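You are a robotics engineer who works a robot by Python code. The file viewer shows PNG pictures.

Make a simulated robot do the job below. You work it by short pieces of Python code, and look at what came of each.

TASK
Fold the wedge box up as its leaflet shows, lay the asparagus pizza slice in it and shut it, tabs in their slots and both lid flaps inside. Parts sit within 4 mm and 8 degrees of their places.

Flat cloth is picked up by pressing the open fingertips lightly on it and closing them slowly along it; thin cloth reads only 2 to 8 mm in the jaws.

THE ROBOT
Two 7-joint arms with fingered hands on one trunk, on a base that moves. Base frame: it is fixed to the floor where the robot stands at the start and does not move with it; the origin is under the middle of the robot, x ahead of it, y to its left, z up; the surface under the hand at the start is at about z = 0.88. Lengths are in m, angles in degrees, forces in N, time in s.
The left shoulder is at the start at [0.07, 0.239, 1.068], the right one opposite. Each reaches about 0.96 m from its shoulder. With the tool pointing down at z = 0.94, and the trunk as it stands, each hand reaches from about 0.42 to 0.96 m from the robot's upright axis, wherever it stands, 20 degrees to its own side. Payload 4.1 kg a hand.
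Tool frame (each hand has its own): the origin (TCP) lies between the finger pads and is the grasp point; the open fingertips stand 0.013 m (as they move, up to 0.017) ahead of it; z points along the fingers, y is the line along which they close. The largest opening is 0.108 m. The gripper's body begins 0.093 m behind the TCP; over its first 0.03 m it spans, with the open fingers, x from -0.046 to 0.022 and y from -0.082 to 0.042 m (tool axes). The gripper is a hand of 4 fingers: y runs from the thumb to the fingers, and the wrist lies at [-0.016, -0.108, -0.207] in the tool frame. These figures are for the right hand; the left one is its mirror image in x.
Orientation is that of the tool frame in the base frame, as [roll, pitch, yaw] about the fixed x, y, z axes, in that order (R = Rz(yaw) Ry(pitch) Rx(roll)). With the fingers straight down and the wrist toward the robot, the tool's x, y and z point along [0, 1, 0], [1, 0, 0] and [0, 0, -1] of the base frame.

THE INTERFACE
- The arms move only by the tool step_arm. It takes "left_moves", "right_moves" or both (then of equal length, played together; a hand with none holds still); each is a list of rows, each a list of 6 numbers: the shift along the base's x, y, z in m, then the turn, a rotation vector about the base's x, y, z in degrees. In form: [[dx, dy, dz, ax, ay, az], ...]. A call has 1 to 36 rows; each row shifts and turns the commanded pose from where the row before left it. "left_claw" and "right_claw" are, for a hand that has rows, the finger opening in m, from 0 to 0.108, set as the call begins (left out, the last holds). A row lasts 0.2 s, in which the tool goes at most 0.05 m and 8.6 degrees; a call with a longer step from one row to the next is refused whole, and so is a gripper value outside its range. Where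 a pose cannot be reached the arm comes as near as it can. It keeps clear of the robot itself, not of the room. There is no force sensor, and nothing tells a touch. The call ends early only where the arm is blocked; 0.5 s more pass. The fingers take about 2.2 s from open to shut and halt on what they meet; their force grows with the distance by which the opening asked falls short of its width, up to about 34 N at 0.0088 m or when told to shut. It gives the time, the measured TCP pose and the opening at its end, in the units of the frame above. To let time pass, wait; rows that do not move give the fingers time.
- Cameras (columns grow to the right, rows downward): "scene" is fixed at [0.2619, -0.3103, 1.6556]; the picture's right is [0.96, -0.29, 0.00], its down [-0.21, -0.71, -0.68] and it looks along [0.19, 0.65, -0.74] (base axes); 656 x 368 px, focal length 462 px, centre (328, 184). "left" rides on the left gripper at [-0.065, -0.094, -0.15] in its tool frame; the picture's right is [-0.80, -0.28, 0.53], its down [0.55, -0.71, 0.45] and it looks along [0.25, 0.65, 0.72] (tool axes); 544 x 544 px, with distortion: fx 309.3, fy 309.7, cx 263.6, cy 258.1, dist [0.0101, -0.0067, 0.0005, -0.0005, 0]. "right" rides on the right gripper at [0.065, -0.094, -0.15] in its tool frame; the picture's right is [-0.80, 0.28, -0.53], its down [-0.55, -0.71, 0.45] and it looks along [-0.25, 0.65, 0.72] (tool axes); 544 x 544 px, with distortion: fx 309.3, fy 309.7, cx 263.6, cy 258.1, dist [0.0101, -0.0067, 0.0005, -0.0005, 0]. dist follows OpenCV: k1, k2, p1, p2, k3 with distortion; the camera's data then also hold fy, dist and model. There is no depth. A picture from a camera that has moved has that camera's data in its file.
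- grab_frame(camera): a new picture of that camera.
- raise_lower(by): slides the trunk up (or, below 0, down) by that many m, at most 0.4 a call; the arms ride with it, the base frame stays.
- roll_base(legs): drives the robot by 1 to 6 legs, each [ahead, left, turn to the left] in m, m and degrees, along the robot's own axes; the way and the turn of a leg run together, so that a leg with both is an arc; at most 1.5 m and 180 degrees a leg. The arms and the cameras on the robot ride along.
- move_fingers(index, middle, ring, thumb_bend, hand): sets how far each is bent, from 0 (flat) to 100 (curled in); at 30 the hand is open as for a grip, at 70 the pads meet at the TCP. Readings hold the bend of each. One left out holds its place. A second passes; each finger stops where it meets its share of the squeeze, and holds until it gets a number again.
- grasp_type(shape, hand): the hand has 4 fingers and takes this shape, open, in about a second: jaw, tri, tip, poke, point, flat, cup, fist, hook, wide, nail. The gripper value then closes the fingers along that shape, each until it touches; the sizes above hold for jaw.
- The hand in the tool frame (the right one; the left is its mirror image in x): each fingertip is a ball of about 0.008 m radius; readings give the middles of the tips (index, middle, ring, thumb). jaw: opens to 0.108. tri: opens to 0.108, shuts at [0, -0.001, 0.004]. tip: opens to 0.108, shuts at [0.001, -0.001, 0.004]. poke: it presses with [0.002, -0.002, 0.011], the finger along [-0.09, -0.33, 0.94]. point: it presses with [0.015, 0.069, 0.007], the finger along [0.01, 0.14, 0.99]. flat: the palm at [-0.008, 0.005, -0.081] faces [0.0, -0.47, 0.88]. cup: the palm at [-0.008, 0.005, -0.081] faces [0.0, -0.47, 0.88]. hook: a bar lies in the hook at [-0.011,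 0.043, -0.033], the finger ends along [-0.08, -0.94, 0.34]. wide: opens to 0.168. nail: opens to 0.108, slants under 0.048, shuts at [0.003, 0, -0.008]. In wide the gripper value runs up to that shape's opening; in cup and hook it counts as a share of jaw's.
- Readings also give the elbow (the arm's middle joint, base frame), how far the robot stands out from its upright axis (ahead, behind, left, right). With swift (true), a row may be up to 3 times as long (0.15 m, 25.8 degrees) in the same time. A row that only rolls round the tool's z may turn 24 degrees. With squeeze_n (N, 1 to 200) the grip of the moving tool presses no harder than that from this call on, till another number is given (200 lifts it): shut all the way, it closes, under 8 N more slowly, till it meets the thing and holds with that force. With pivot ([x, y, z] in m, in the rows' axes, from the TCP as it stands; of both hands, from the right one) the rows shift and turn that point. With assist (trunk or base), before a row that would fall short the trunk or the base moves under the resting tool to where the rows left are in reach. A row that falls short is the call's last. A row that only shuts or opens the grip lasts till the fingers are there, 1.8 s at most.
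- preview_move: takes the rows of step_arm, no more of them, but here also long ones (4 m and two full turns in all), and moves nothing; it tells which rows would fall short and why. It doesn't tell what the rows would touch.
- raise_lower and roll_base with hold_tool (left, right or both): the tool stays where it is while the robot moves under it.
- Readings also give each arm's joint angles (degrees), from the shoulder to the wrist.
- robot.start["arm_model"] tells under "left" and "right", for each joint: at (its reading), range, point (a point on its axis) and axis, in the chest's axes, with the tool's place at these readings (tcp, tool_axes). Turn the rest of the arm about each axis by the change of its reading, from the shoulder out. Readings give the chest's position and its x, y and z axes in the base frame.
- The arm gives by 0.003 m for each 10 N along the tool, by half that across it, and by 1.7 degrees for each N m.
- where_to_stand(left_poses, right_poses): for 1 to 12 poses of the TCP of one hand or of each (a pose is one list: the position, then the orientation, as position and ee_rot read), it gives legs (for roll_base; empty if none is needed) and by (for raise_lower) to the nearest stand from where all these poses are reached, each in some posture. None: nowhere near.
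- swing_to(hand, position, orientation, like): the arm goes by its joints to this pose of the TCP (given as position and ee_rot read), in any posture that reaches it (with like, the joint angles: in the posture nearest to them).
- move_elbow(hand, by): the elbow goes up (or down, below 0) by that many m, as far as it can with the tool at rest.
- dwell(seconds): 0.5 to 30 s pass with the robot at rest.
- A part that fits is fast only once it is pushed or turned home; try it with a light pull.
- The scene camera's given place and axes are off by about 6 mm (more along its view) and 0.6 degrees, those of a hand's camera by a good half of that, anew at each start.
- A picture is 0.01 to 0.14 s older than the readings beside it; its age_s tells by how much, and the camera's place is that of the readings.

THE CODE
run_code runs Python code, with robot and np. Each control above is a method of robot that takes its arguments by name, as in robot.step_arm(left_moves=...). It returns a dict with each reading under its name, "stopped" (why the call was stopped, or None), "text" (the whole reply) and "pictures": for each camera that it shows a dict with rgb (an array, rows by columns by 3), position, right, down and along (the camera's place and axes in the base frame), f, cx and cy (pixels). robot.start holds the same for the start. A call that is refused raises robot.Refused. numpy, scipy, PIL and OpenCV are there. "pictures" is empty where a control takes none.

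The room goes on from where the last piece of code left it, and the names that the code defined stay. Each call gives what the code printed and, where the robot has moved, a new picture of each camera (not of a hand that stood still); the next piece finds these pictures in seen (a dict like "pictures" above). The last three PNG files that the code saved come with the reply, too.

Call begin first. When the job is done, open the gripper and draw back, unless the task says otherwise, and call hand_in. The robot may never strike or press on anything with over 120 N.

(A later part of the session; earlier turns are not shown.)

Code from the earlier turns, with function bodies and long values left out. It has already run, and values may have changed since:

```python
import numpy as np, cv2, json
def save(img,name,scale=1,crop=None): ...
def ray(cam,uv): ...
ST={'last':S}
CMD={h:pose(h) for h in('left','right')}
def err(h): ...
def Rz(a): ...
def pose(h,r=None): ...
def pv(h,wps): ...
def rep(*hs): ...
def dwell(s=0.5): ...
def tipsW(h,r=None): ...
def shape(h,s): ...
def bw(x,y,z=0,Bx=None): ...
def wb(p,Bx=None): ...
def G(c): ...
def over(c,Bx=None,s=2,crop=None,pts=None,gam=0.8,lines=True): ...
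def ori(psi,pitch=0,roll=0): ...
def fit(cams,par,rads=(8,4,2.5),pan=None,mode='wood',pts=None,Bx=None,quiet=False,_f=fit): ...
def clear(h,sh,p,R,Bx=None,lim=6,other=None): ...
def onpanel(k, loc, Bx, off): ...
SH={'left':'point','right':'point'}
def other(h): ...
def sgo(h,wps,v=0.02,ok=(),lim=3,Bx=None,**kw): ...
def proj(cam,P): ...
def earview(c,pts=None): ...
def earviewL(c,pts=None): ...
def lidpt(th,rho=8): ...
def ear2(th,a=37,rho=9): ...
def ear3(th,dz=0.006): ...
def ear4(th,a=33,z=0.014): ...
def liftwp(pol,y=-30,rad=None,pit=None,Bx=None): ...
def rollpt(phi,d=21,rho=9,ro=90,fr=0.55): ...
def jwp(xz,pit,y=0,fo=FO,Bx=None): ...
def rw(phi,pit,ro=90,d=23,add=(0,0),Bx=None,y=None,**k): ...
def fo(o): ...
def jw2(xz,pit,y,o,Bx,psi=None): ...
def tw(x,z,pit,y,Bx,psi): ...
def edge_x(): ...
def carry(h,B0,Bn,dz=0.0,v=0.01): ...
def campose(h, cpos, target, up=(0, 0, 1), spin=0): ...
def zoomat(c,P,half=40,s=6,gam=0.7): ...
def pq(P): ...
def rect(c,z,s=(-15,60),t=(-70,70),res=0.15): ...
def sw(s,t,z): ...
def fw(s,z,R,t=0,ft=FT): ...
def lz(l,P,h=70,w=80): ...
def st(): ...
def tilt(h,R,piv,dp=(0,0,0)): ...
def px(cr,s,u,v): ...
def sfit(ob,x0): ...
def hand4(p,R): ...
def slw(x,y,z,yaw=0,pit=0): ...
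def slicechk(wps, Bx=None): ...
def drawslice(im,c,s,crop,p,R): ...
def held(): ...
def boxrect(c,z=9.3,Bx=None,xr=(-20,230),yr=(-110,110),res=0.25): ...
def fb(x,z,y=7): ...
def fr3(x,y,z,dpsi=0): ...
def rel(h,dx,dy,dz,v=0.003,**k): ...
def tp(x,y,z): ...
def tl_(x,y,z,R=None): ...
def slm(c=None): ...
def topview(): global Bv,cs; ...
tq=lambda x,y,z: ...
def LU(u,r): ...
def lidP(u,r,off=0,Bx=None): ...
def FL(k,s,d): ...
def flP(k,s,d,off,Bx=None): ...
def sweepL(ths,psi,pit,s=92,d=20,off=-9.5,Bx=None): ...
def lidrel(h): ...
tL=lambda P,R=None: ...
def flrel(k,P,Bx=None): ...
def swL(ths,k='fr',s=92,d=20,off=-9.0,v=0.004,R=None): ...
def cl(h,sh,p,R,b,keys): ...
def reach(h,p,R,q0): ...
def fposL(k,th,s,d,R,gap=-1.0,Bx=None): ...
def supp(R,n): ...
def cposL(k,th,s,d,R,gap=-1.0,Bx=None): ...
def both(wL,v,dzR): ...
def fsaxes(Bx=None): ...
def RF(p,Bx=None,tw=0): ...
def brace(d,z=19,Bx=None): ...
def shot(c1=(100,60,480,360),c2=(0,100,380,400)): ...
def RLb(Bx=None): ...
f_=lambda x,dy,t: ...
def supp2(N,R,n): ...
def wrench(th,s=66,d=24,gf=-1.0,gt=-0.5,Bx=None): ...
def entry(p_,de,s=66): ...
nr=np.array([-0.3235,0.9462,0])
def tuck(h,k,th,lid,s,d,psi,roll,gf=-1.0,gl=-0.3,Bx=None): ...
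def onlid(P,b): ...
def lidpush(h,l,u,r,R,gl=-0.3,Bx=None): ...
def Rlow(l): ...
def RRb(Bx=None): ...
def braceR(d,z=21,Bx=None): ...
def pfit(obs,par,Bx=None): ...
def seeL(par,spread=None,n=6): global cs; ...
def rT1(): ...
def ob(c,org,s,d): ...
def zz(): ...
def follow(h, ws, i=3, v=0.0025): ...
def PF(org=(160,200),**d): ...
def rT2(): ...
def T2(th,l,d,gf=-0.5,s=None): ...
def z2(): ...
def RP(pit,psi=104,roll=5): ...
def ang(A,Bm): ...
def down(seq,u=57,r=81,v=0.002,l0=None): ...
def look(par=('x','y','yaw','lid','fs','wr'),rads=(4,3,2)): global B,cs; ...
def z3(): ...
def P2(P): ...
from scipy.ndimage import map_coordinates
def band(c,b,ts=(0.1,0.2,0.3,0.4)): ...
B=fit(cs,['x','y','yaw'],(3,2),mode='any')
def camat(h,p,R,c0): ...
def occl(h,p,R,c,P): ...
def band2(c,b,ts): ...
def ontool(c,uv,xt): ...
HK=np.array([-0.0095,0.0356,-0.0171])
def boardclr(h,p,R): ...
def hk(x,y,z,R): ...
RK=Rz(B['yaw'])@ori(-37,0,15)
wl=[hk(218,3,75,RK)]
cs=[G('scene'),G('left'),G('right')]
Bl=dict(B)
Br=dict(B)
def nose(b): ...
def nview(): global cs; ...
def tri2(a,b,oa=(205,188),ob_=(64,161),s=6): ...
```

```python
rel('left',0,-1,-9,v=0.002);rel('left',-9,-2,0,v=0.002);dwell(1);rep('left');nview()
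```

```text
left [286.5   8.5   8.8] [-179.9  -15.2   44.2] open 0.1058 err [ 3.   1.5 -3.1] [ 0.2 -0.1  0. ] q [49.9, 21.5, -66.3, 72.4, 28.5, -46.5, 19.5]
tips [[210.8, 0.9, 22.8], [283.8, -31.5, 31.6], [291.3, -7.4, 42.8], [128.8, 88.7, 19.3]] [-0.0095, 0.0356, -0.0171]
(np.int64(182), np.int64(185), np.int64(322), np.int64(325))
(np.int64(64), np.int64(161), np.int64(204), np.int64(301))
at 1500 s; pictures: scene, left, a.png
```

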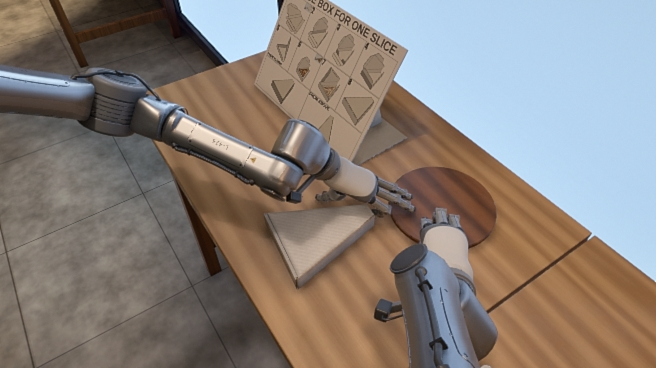

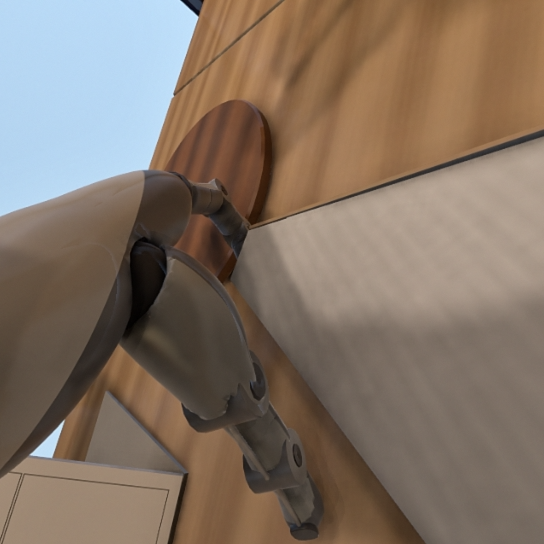

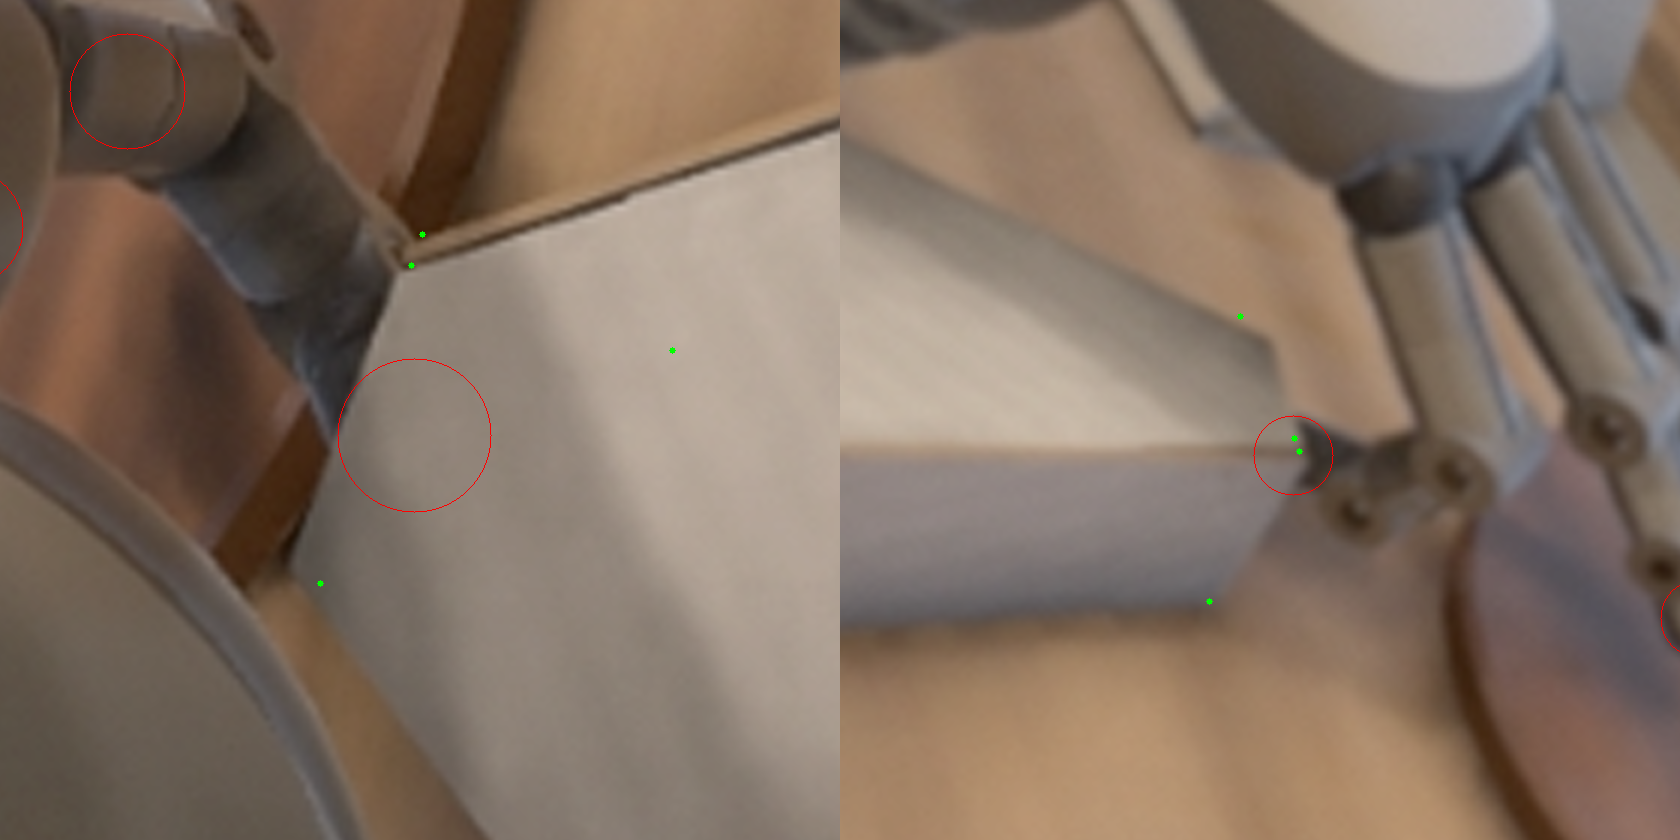

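```python
Rb=cs[2]
rel('left',0,0,-1,v=0.002);rel('left',-10,0,0,v=0.0015);dwell(1);rep('left');nview()
d=np.abs(cs[2]['rgb'].astype(int)-Rb['rgb'].astype(int)).max(2)
save(cv2.resize(np.clip(d[120:300,0:260]*5,0,255).astype(np.uint8),None,fx=4,fy=4)[...,None].repeat(3,2),'b.png')
```

```text
left [276.    9.6   8.1] [-179.9  -15.2   44.2] open 0.1058 err [ 2.4  1.1 -2.8] [ 0.2 -0.1  0. ] q [48.8, 22.3, -66.1, 74.7, 27.2, -47.5, 20.4]
tips [[200.2, 0.4, 22.1], [273.2, -31.9, 30.9], [280.8, -7.8, 42.1], [118.2, 88.2, 18.6]] [-0.0095, 0.0356, -0.0171]
(np.int64(171), np.int64(181), np.int64(311), np.int64(321))
(np.int64(64), np.int64(161), np.int64(204), np.int64(301))
at 1503 s; pictures: scene, left, a.png, b.png
```

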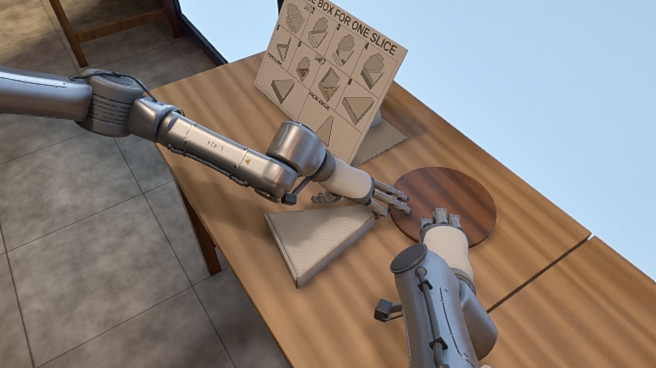

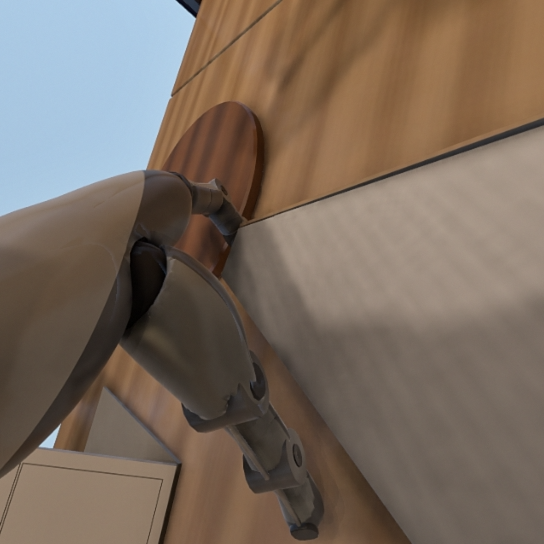

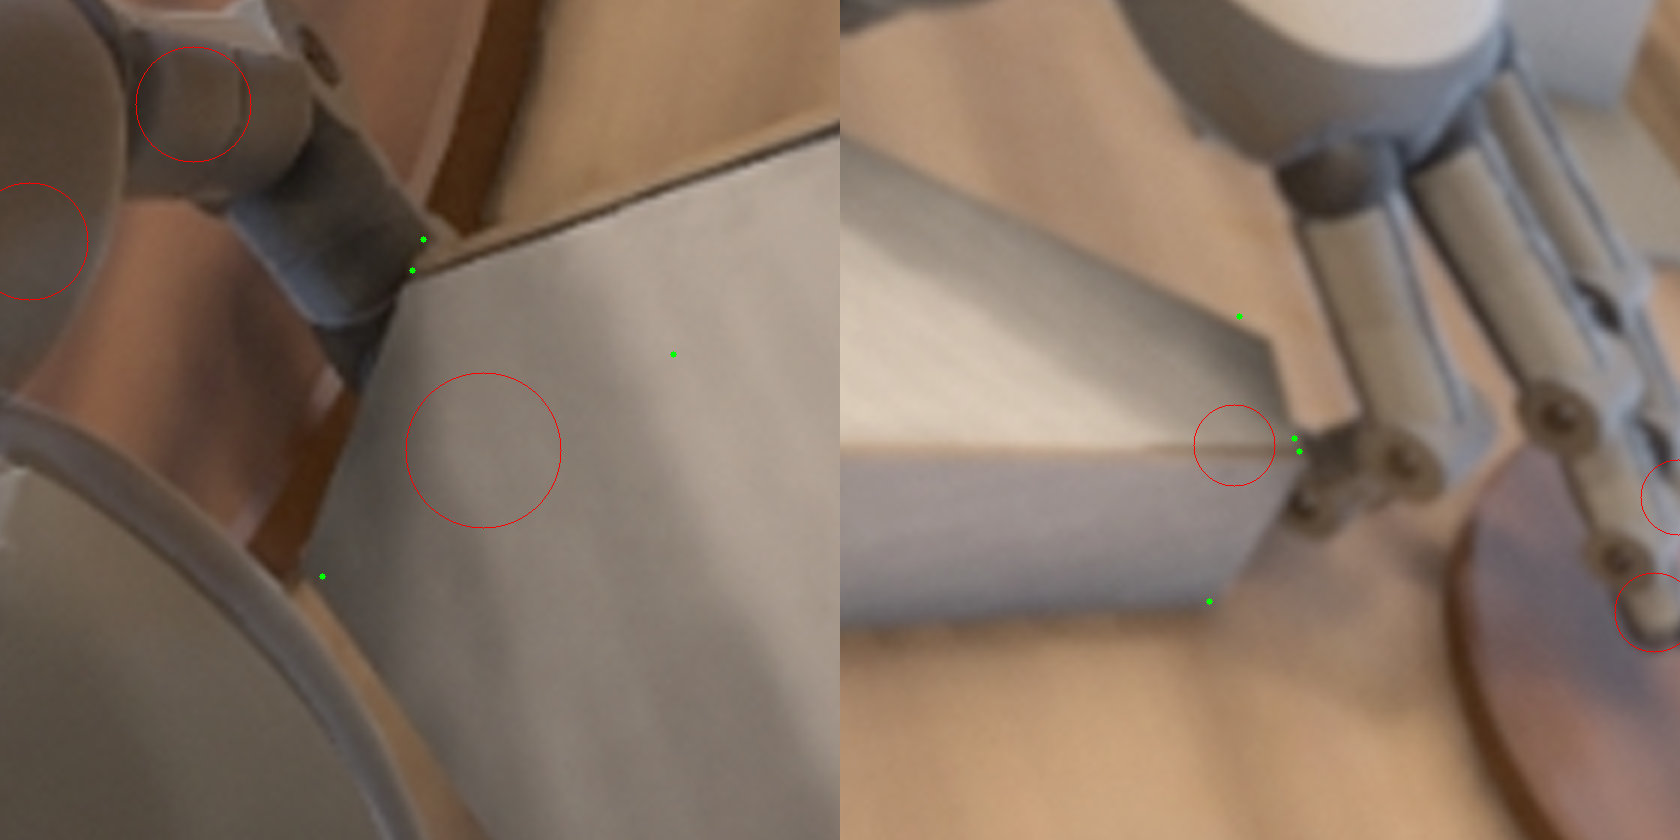

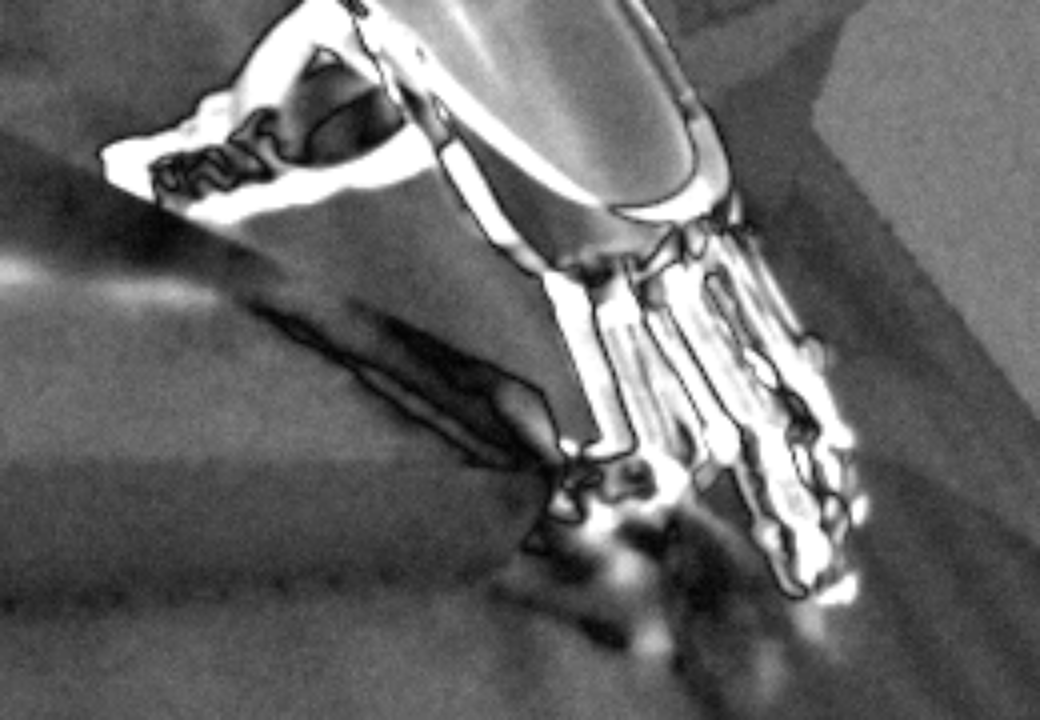

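```python
shape('right','poke');dwell(1.5);SH['right']='poke';print(ST['last']['right_bend'],ST['last']['right_fingertips'])
PK=np.array(ST['last']['right_fingertips'][0])
def wtop(t,out=0,up=0,b=None):
    b=b or B
    return onpanel('wr',(13.5+t*199.8,-118.5+t*68.7),b,-out)+[0,0,up/1000]
for psi in(70,90,109):
  for pit in(-25,-35):
    for t in(0.5,0.65):
        R=Rz(B['yaw'])@ori(psi,pit,0);p=wtop(t,1,8)-R@PK
        print(psi,pit,t,clear('right','poke',p,R,B,14,other('right')),pv('right',[(p+[0,-0.04,0.04],R),(p,R)])[:30])
```

```text
[71.0, 93.0, 95.0, 100.0] [[0.0027, 0.0004, 0.0033], [-0.0106, -0.0036, -0.0507], [-0.0267, -0.0077, -0.0598], [0.006, -0.0028, -0.046]]
70 -25 0.5 ['idx-wr 0', 'idx-lid 3', 'idx-fs 3'] every row is in reach
70 -25 0.65 ['idx-wr 0', 'idx-lid 3', 'idx-fs 3', 'idx-other.palm 20', 'curl-other.palm 26'] every row is in reach
70 -35 0.5 ['idx-wr 0', 'idx-lid 3', 'idx-fs 3'] every row is in reach
70 -35 0.65 ['idx-wr 0', 'idx-lid 3', 'idx-fs 3', 'idx-other.palm 27'] every row is in reach
90 -25 0.5 ['idx-wr 0', 'idx-lid 3', 'idx-fs 3'] every row is in reach
90 -25 0.65 ['idx-wr 0', 'idx-lid 3', 'idx-fs 3', 'idx-other.palm 22', 'curl-other.idx 27', 'curl-other.palm 22'] every row is in reach
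90 -35 0.5 ['idx-wr 0', 'idx-lid 3', 'idx-fs 3'] every row is in reach
90 -35 0.65 ['idx-wr 0', 'idx-lid 3', 'idx-fs 3', 'idx-other.palm 28', 'curl-other.palm 28'] every row is in reach
109 -25 0.5 ['idx-wr 0', 'idx-lid 3', 'idx-fs 3'] every row is in reach
109 -25 0.65 ['idx-wr 0', 'idx-lid 3', 'idx-fs 3', 'idx-other.palm 24', 'curl-other.idx 17', 'curl-other.palm 13', 'palm-other.palm 28'] every row is in reach
109 -35 0.5 ['idx-wr 0', 'idx-lid 3', 'idx-fs 3'] every row is in reach
109 -35 0.65 ['idx-wr 0', 'idx-lid 3', 'idx-fs 3', 'idx-other.palm 29', 'curl-other.idx 22', 'curl-other.palm 20'] every row is in reach
at 1506 s; pictures: scene, right
```

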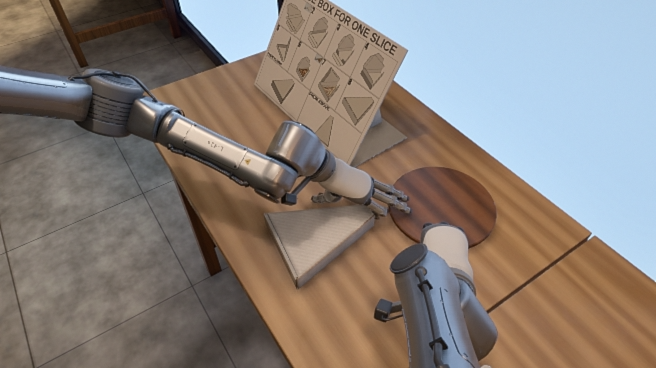

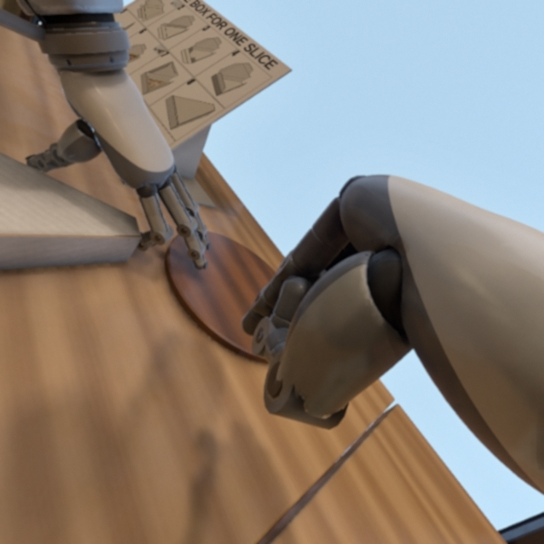

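```python
RQ=Rz(B['yaw'])@ori(80,-32,0)
def pk(t,out,up): return (wtop(t,out,up)-RQ@PK,RQ)
w=[pk(0.6,60,60),pk(0.6,1,19)]
print(pv('right',w));sgo('right',w,v=0.015,w=3);dwell(1);rep()
def hview():
    global cs
    cs=[G('scene'),G('left'),G('right')]
    T=tipsW('right')[:1];q=wb(T[0]);print('right tip',np.round(q,1),'out',round(float(-(q-wb(wtop(0.6)))@nr),1),ST['last']['right_fingertips'][0],'left',np.round(wb(tipsW('left')[0]),1),ST['last']['left_fingertips'][0])
    ims=[]
    for c in cs[1:]:
        u=proj(c,wtop(0.6)[None])[0].astype(int);cr=(min(max(u[0]-90,0),364),max(u[1]-90,0),min(max(u[0]-90,0),364)+180,max(u[1]-90,0)+180);print([int(x) for x in cr])
        im=over(c,s=5,crop=cr,pts=T,lines=False).copy()
        for q in proj(c,np.array([wtop(t) for t in np.arange(0.3,1.01,0.1)])): cv2.circle(im,tuple(int(v) for v in (q-cr[:2]+0.5)*5),3,(0,255,0),-1)
        ims.append(im)
    save(np.hstack(ims),'a.png')
hview()
```

```text
every row is in reach
left [275.9  10.1   8.1] [-180.   -15.1   44.2] open 0.1058 err [ 2.3  1.6 -2.8] [ 0.1 -0.1 -0. ] q [48.9, 22.4, -66.0, 75.1, 27.3, -47.8, 20.4]
right [211.8 -60.4  58.9] [148.1   0.3 161. ] open 0.0002 err [3.  0.1 0.9] [-0.2 -0.3 -0.2] q [49.1, 42.0, -63.9, 83.8, 128.0, -22.8, -70.5]
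right tip [124.9 -43.7  56.3] out 1.4 [0.0027, 0.0004, 0.0033] left [200.    0.9  22.1] [-0.0095, 0.0356, -0.0171]
[285, 82, 465, 262]
[140, 253, 320, 433]
at 1510 s; pictures: scene, right, a.png
```

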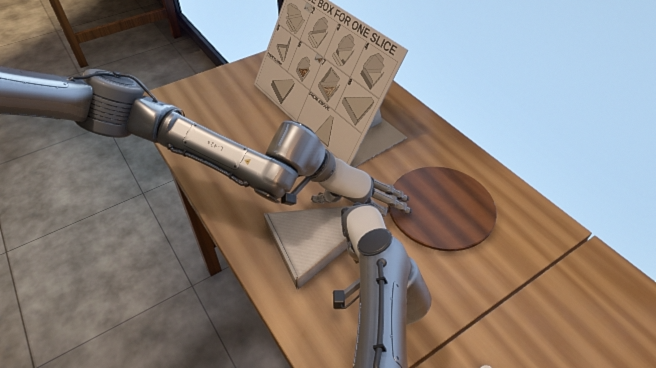

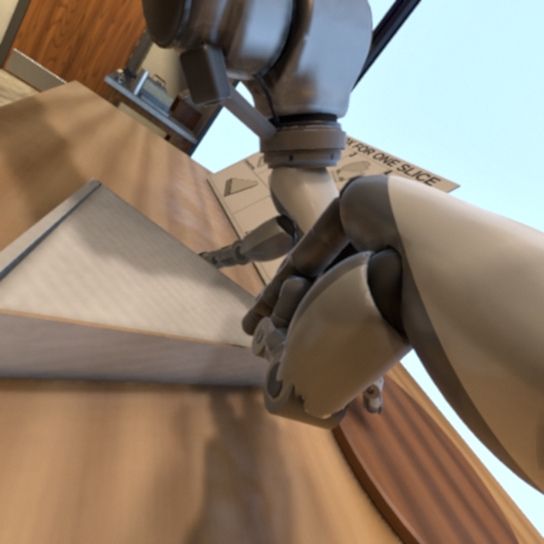

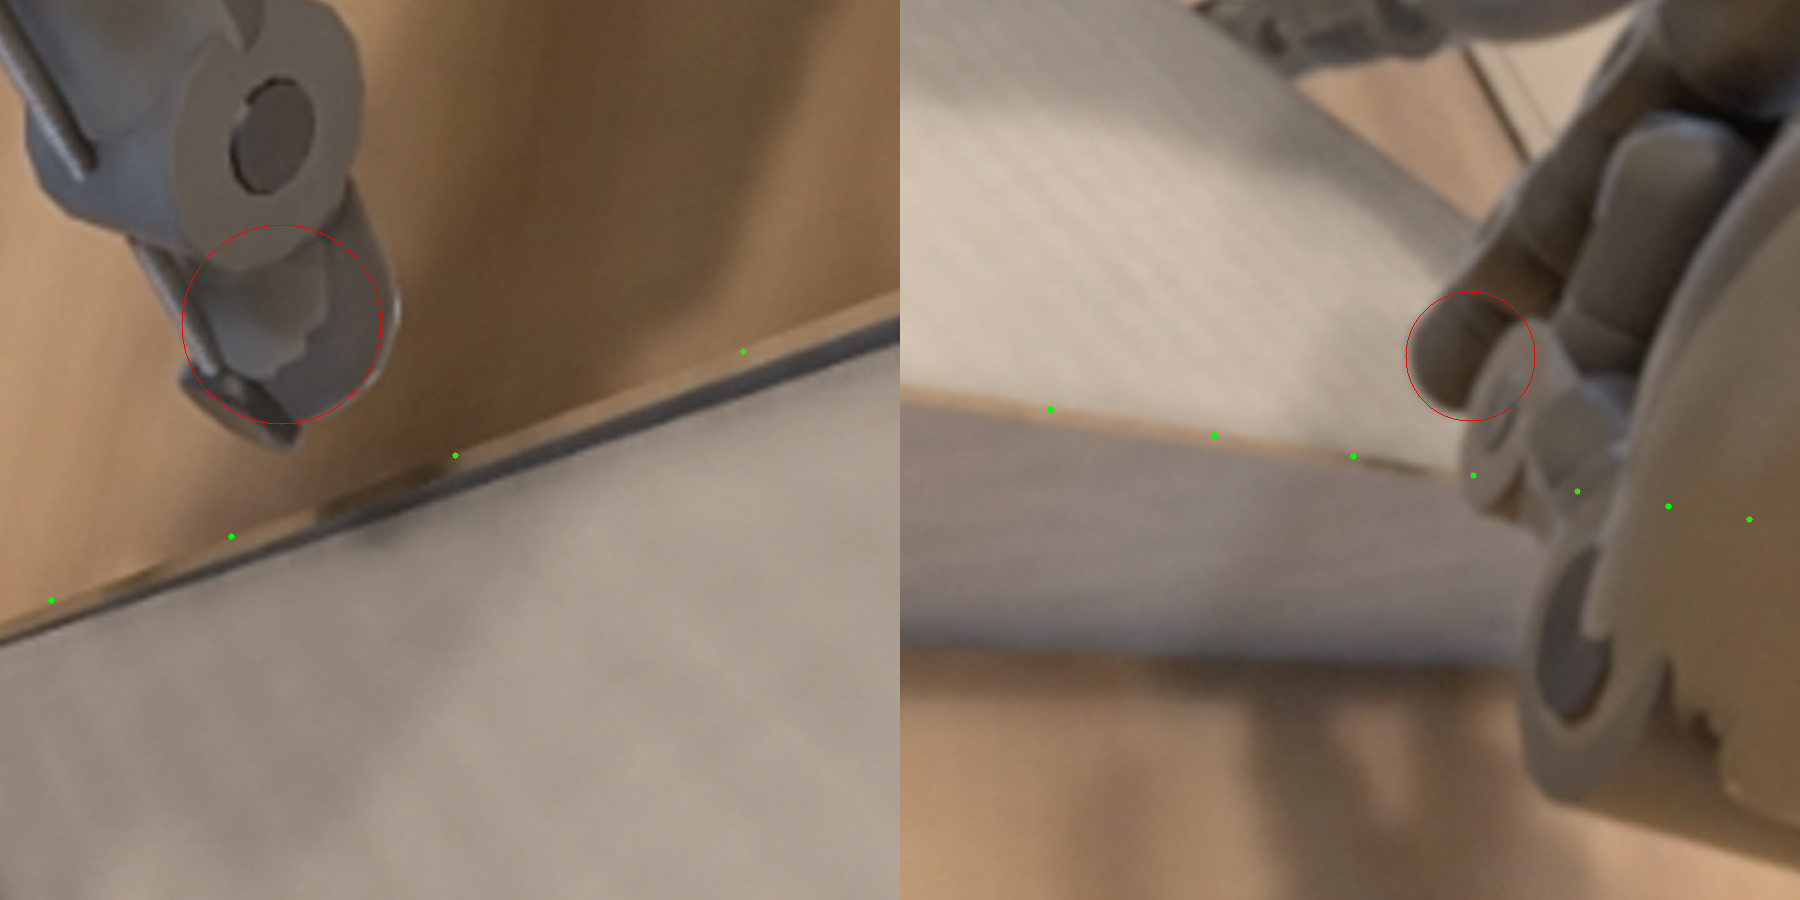

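```python
rel('right',-0.3,1.0,-9.5,v=0.002);dwell(1);rep('right');hview()
```

```text
right [211.9 -59.1  49.9] [148.1   0.3 161. ] open 0.0002 err [3.2 0.4 1.4] [-0.2 -0.3 -0.2] q [48.0, 40.9, -63.0, 82.5, 127.6, -23.5, -71.6]
right tip [124.8 -42.4  47.3] out 0.2 [0.0027, 0.0004, 0.0033] left [200.    0.9  22.1] [-0.0095, 0.0356, -0.0171]
[285, 82, 465, 262]
[150, 244, 330, 424]
at 1513 s; pictures: scene, right, a.png
```

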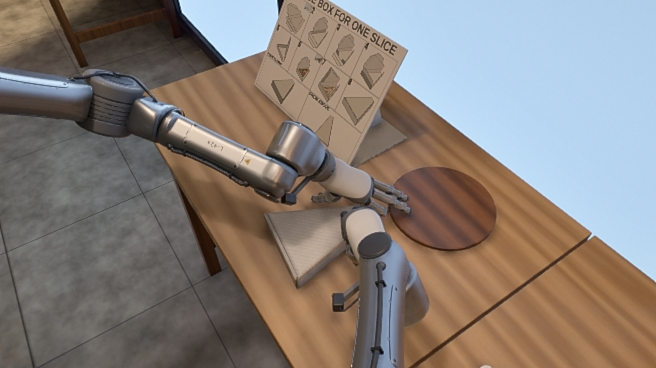

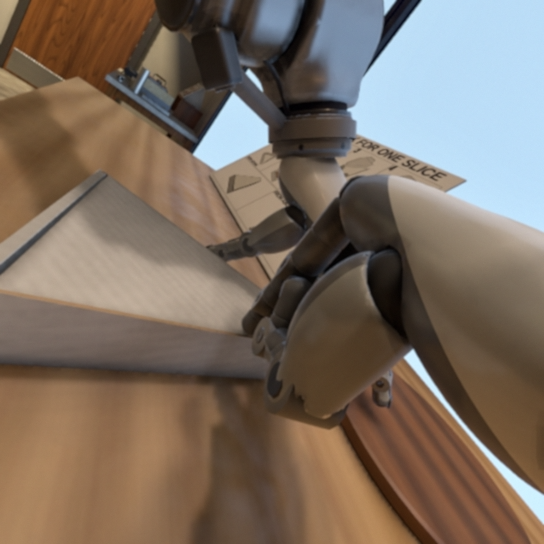

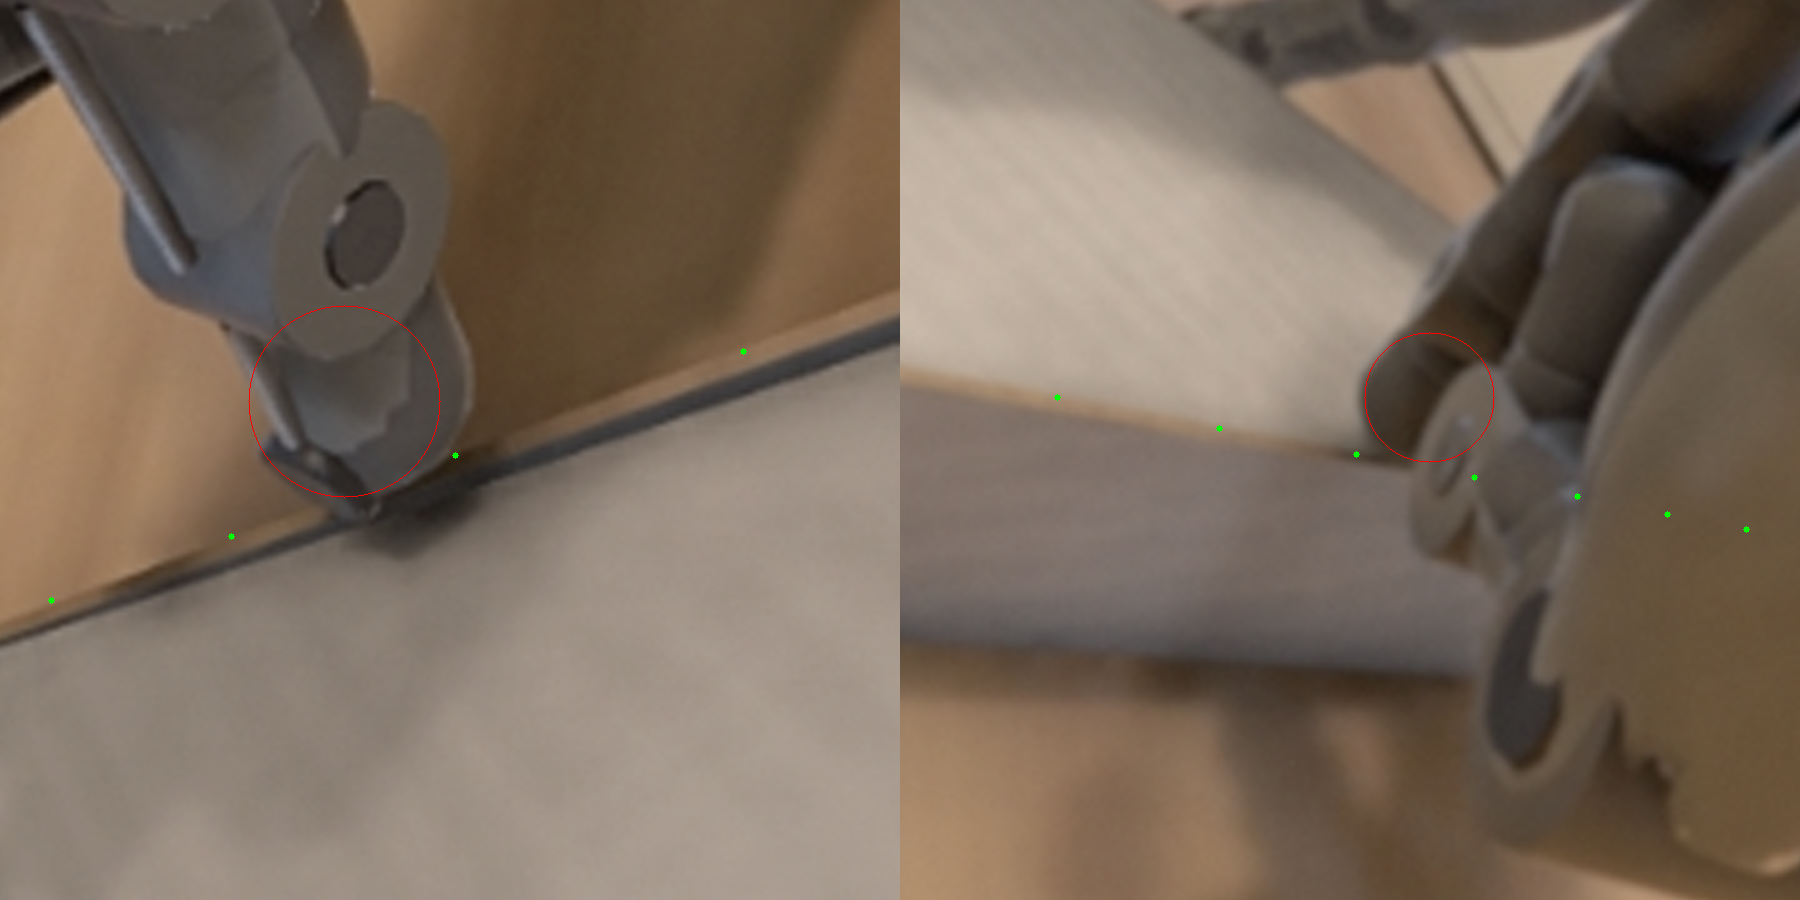

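```python
for i in range(3):
    rel('right',0,0,-1.3,v=0.0013);dwell(0.6);print(np.round(wb(tipsW('right')[0]),1),err('right'),ST['last']['right_fingertips'][0])
hview()
```

```text
[124.7 -42.4  47.3] (array([3.1, 0.4, 2.7]), array([-0.2, -0.3, -0.2])) [0.0027, 0.0004, 0.0033]
[123.8 -42.1  45.3] (array([2.2, 0.8, 2. ]), array([-0.2, -0.3, -0.2])) [0.0027, 0.0004, 0.0033]
[123.9 -42.4  43.6] (array([2.3, 0.5, 1.6]), array([-0.2, -0.3, -0.2])) [0.0027, 0.0004, 0.0033]
right tip [123.9 -42.4  43.6] out -0.1 [0.0027, 0.0004, 0.0033] left [200.    0.9  22.1] [-0.0095, 0.0356, -0.0171]
[285, 82, 465, 262]
[153, 239, 333, 419]
at 1516 s; pictures: scene, right, a.png
```

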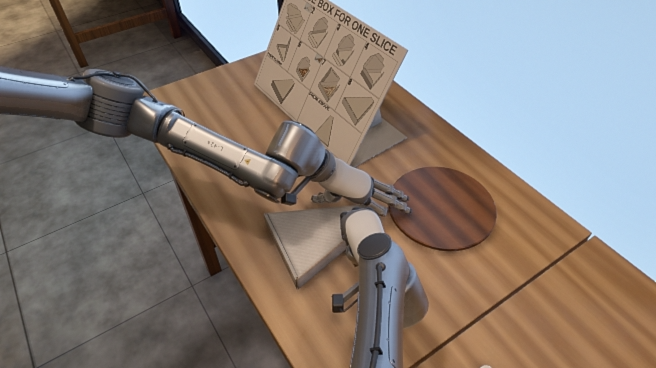

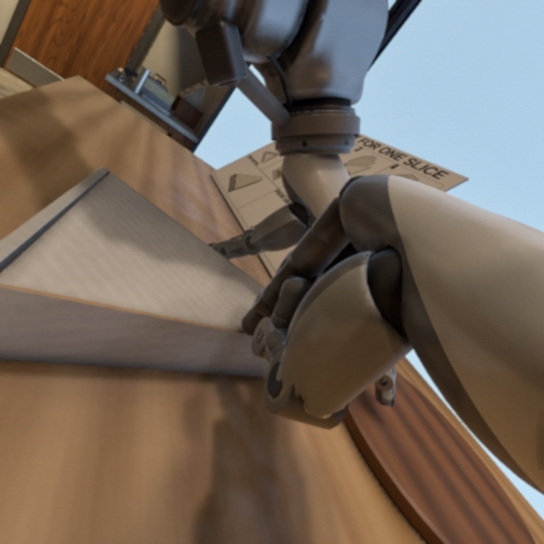

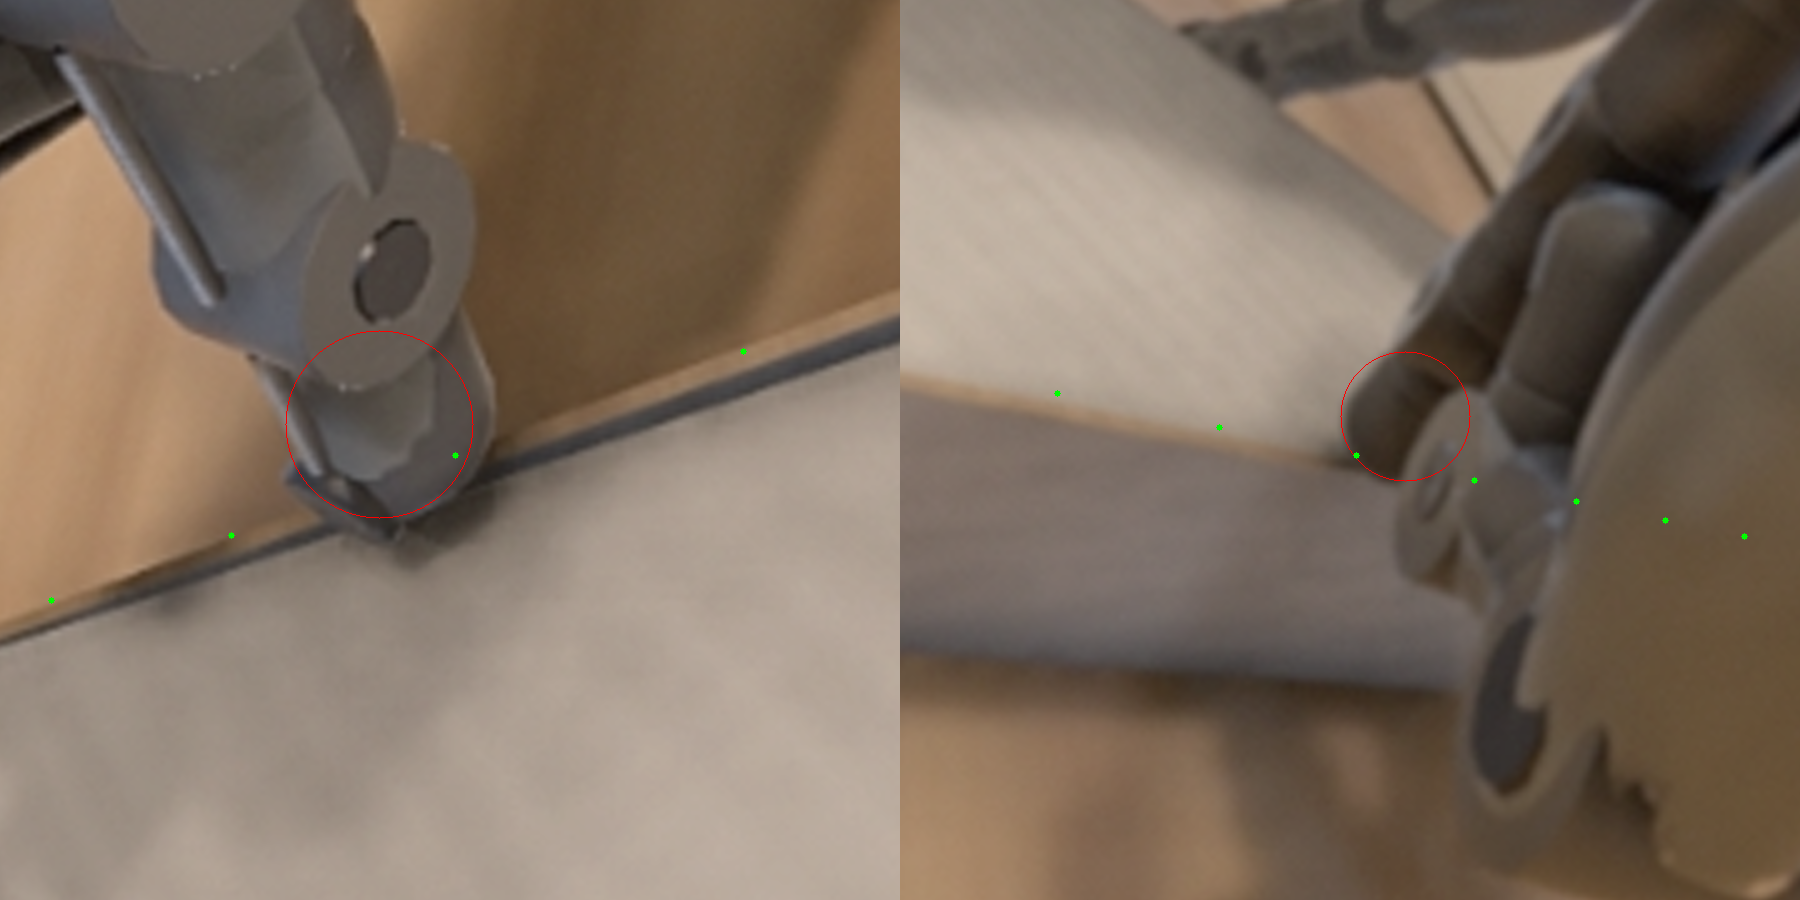

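```python
def strip(c,ts=(0.38,0.41,0.44),b=None):
    b=b or B;g=c['rgb'].astype(float);out=[]
    for t in ts:
        A=onpanel('wr',(13.5+t*199.8,-118.5+t*68.7),b,0.85);A2=onpanel('wr',(13.5+(t+.02)*199.8,-118.5+(t+.02)*68.7),b,0.85)
        a=proj(c,A[None])[0];e=proj(c,A2[None])[0]-a;e/=np.linalg.norm(e);n=np.array([-e[1],e[0]])
        if n@(proj(c,A[None]-[0,0,0.002])[0]-a)<0:n=-n
        sz=(proj(c,A[None]-[0,0,0.001])[0]-a)@n
        ss=np.arange(-14,18,0.1)
        prof=np.mean([map_coordinates(g[...,0],[(a[1]+ss*n[1]+o*e[1]),(a[0]+ss*n[0]+o*e[0])],order=3) for o in np.arange(-3,3.1)],0)
        i=np.argmin(prof);d=np.gradient(prof);i0=np.argmin(d[:max(i,1)]);i1=i+np.argmax(d[i:])
        out.append((round(float(ss[i0]),1),round(float((ss[i1]-ss[i0])/sz),2)))
    return out
def lstep(dz):
    rel('left',0,0,dz,v=0.001);dwell(0.6);c=G('left')
    p,R=pose('left');print('cmd',round(wb(CMD['left'][0]+CMD['left'][1]@HK)[2],1),'z',round(wb(p+R@HK)[2],1),ST['last']['left_fingertips'][0],'R',round(wb(tipsW('right')[0])[2],1),ST['last']['right_fingertips'][0],strip(c));return c
rel('right',0,0,-1,v=0.001);dwell(0.6);print(np.round(wb(tipsW('right')[0]),1),err('right'),ST['last']['right_fingertips'][0])
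La=G('left');Ra=G('right');print(strip(La))
for i in range(3): c=lstep(1)
hview()
```

```text
[125.5 -40.9  41.3] (array([ 3.4,  0.9, -0.2]), array([-0.2, -0.3, -0.2])) [0.0023, 0.0016, 0.0034]
[(1.3, 3.23), (1.4, 3.14), (1.5, 3.03)]
cmd 26.0 z 22.1 [-0.0095, 0.0356, -0.0171] R 41.4 [0.0019, 0.0011, 0.003] [(1.4, 3.28), (1.5, 3.09), (1.6, 3.03)]
cmd 27.0 z 23.3 [-0.0095, 0.0356, -0.0171] R 41.4 [0.0019, 0.0011, 0.003] [(1.3, 3.22), (1.3, 3.17), (1.3, 3.11)]
cmd 28.0 z 23.5 [-0.0095, 0.0356, -0.0171] R 41.4 [0.0019, 0.0011, 0.003] [(0.3, 3.28), (0.4, 3.13), (0.6, 3.05)]
right tip [125.8 -41.6  41.4] out -0.3 [0.0019, 0.0011, 0.003] left [199.4   1.4  23.5] [-0.0095, 0.0356, -0.0171]
[287, 86, 467, 266]
[152, 239, 332, 419]
at 1520 s; pictures: scene, a.png
```

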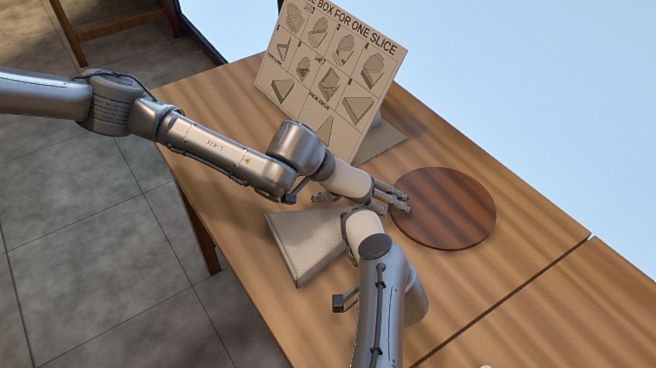

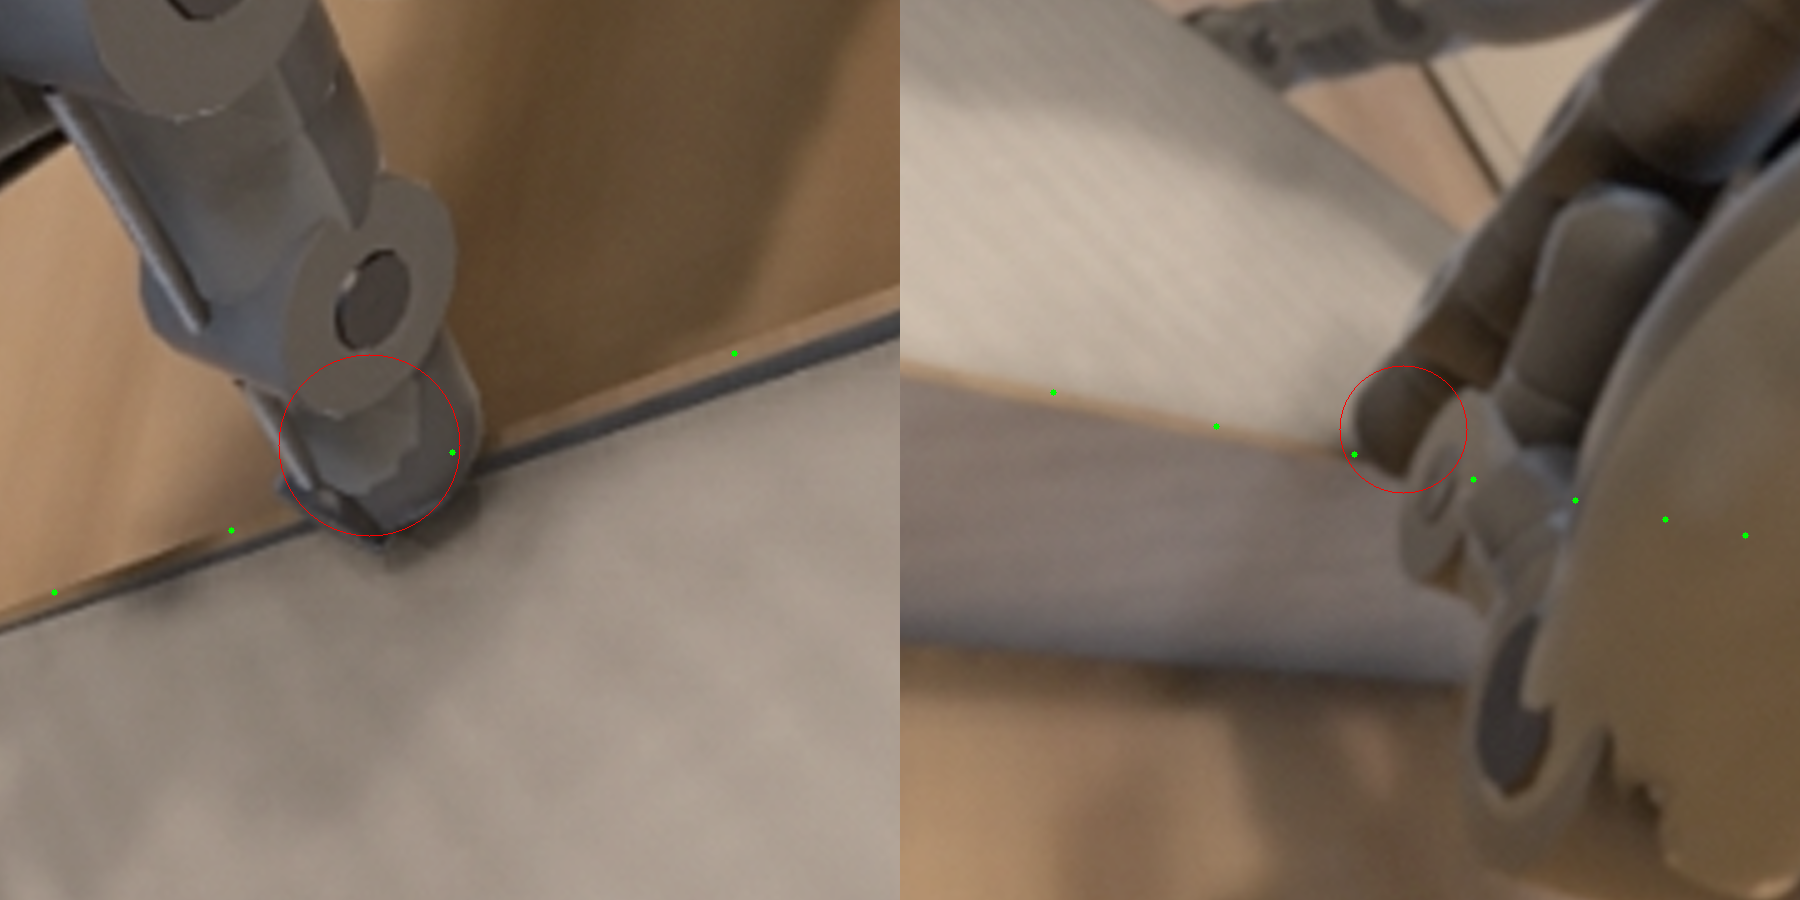

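```python
for i in range(3):
    c=lstep(1)
    if np.mean([x[1] for x in strip(c)])<2.8: break
hview()
def cmpR():
    save(np.vstack([np.hstack([over(a,s=2,crop=(0,150,440,440),lines=False),over(cs[2],s=2,crop=(0,150,440,440),lines=False)]) for a in(Ra,)]+[np.hstack([over(La,s=2,crop=(104,100,544,390),lines=False),over(cs[1],s=2,crop=(104,100,544,390),lines=False)])]),'b.png')
cmpR()
```

```text
cmd 29.0 z 24.2 [-0.0095, 0.0356, -0.0171] R 41.4 [0.0019, 0.0011, 0.003] [(0.1, 3.33), (0.2, 3.17), (0.2, 3.15)]
cmd 30.0 z 25.7 [-0.0095, 0.0356, -0.0171] R 41.6 [0.0019, 0.0011, 0.003] [(-3.6, 3.34), (-3.3, 3.22), (-3.1, 3.02)]
cmd 31.0 z 25.8 [-0.0095, 0.0356, -0.0171] R 41.7 [0.0019, 0.0011, 0.003] [(-3.9, 3.35), (-3.6, 3.23), (-3.4, 3.03)]
right tip [125.7 -41.7  41.7] out -0.2 [0.0019, 0.0011, 0.003] left [199.9   1.2  25.8] [-0.0095, 0.0356, -0.0171]
[289, 91, 469, 271]
[152, 239, 332, 419]
at 1524 s; pictures: scene, left, a.png, b.png
```

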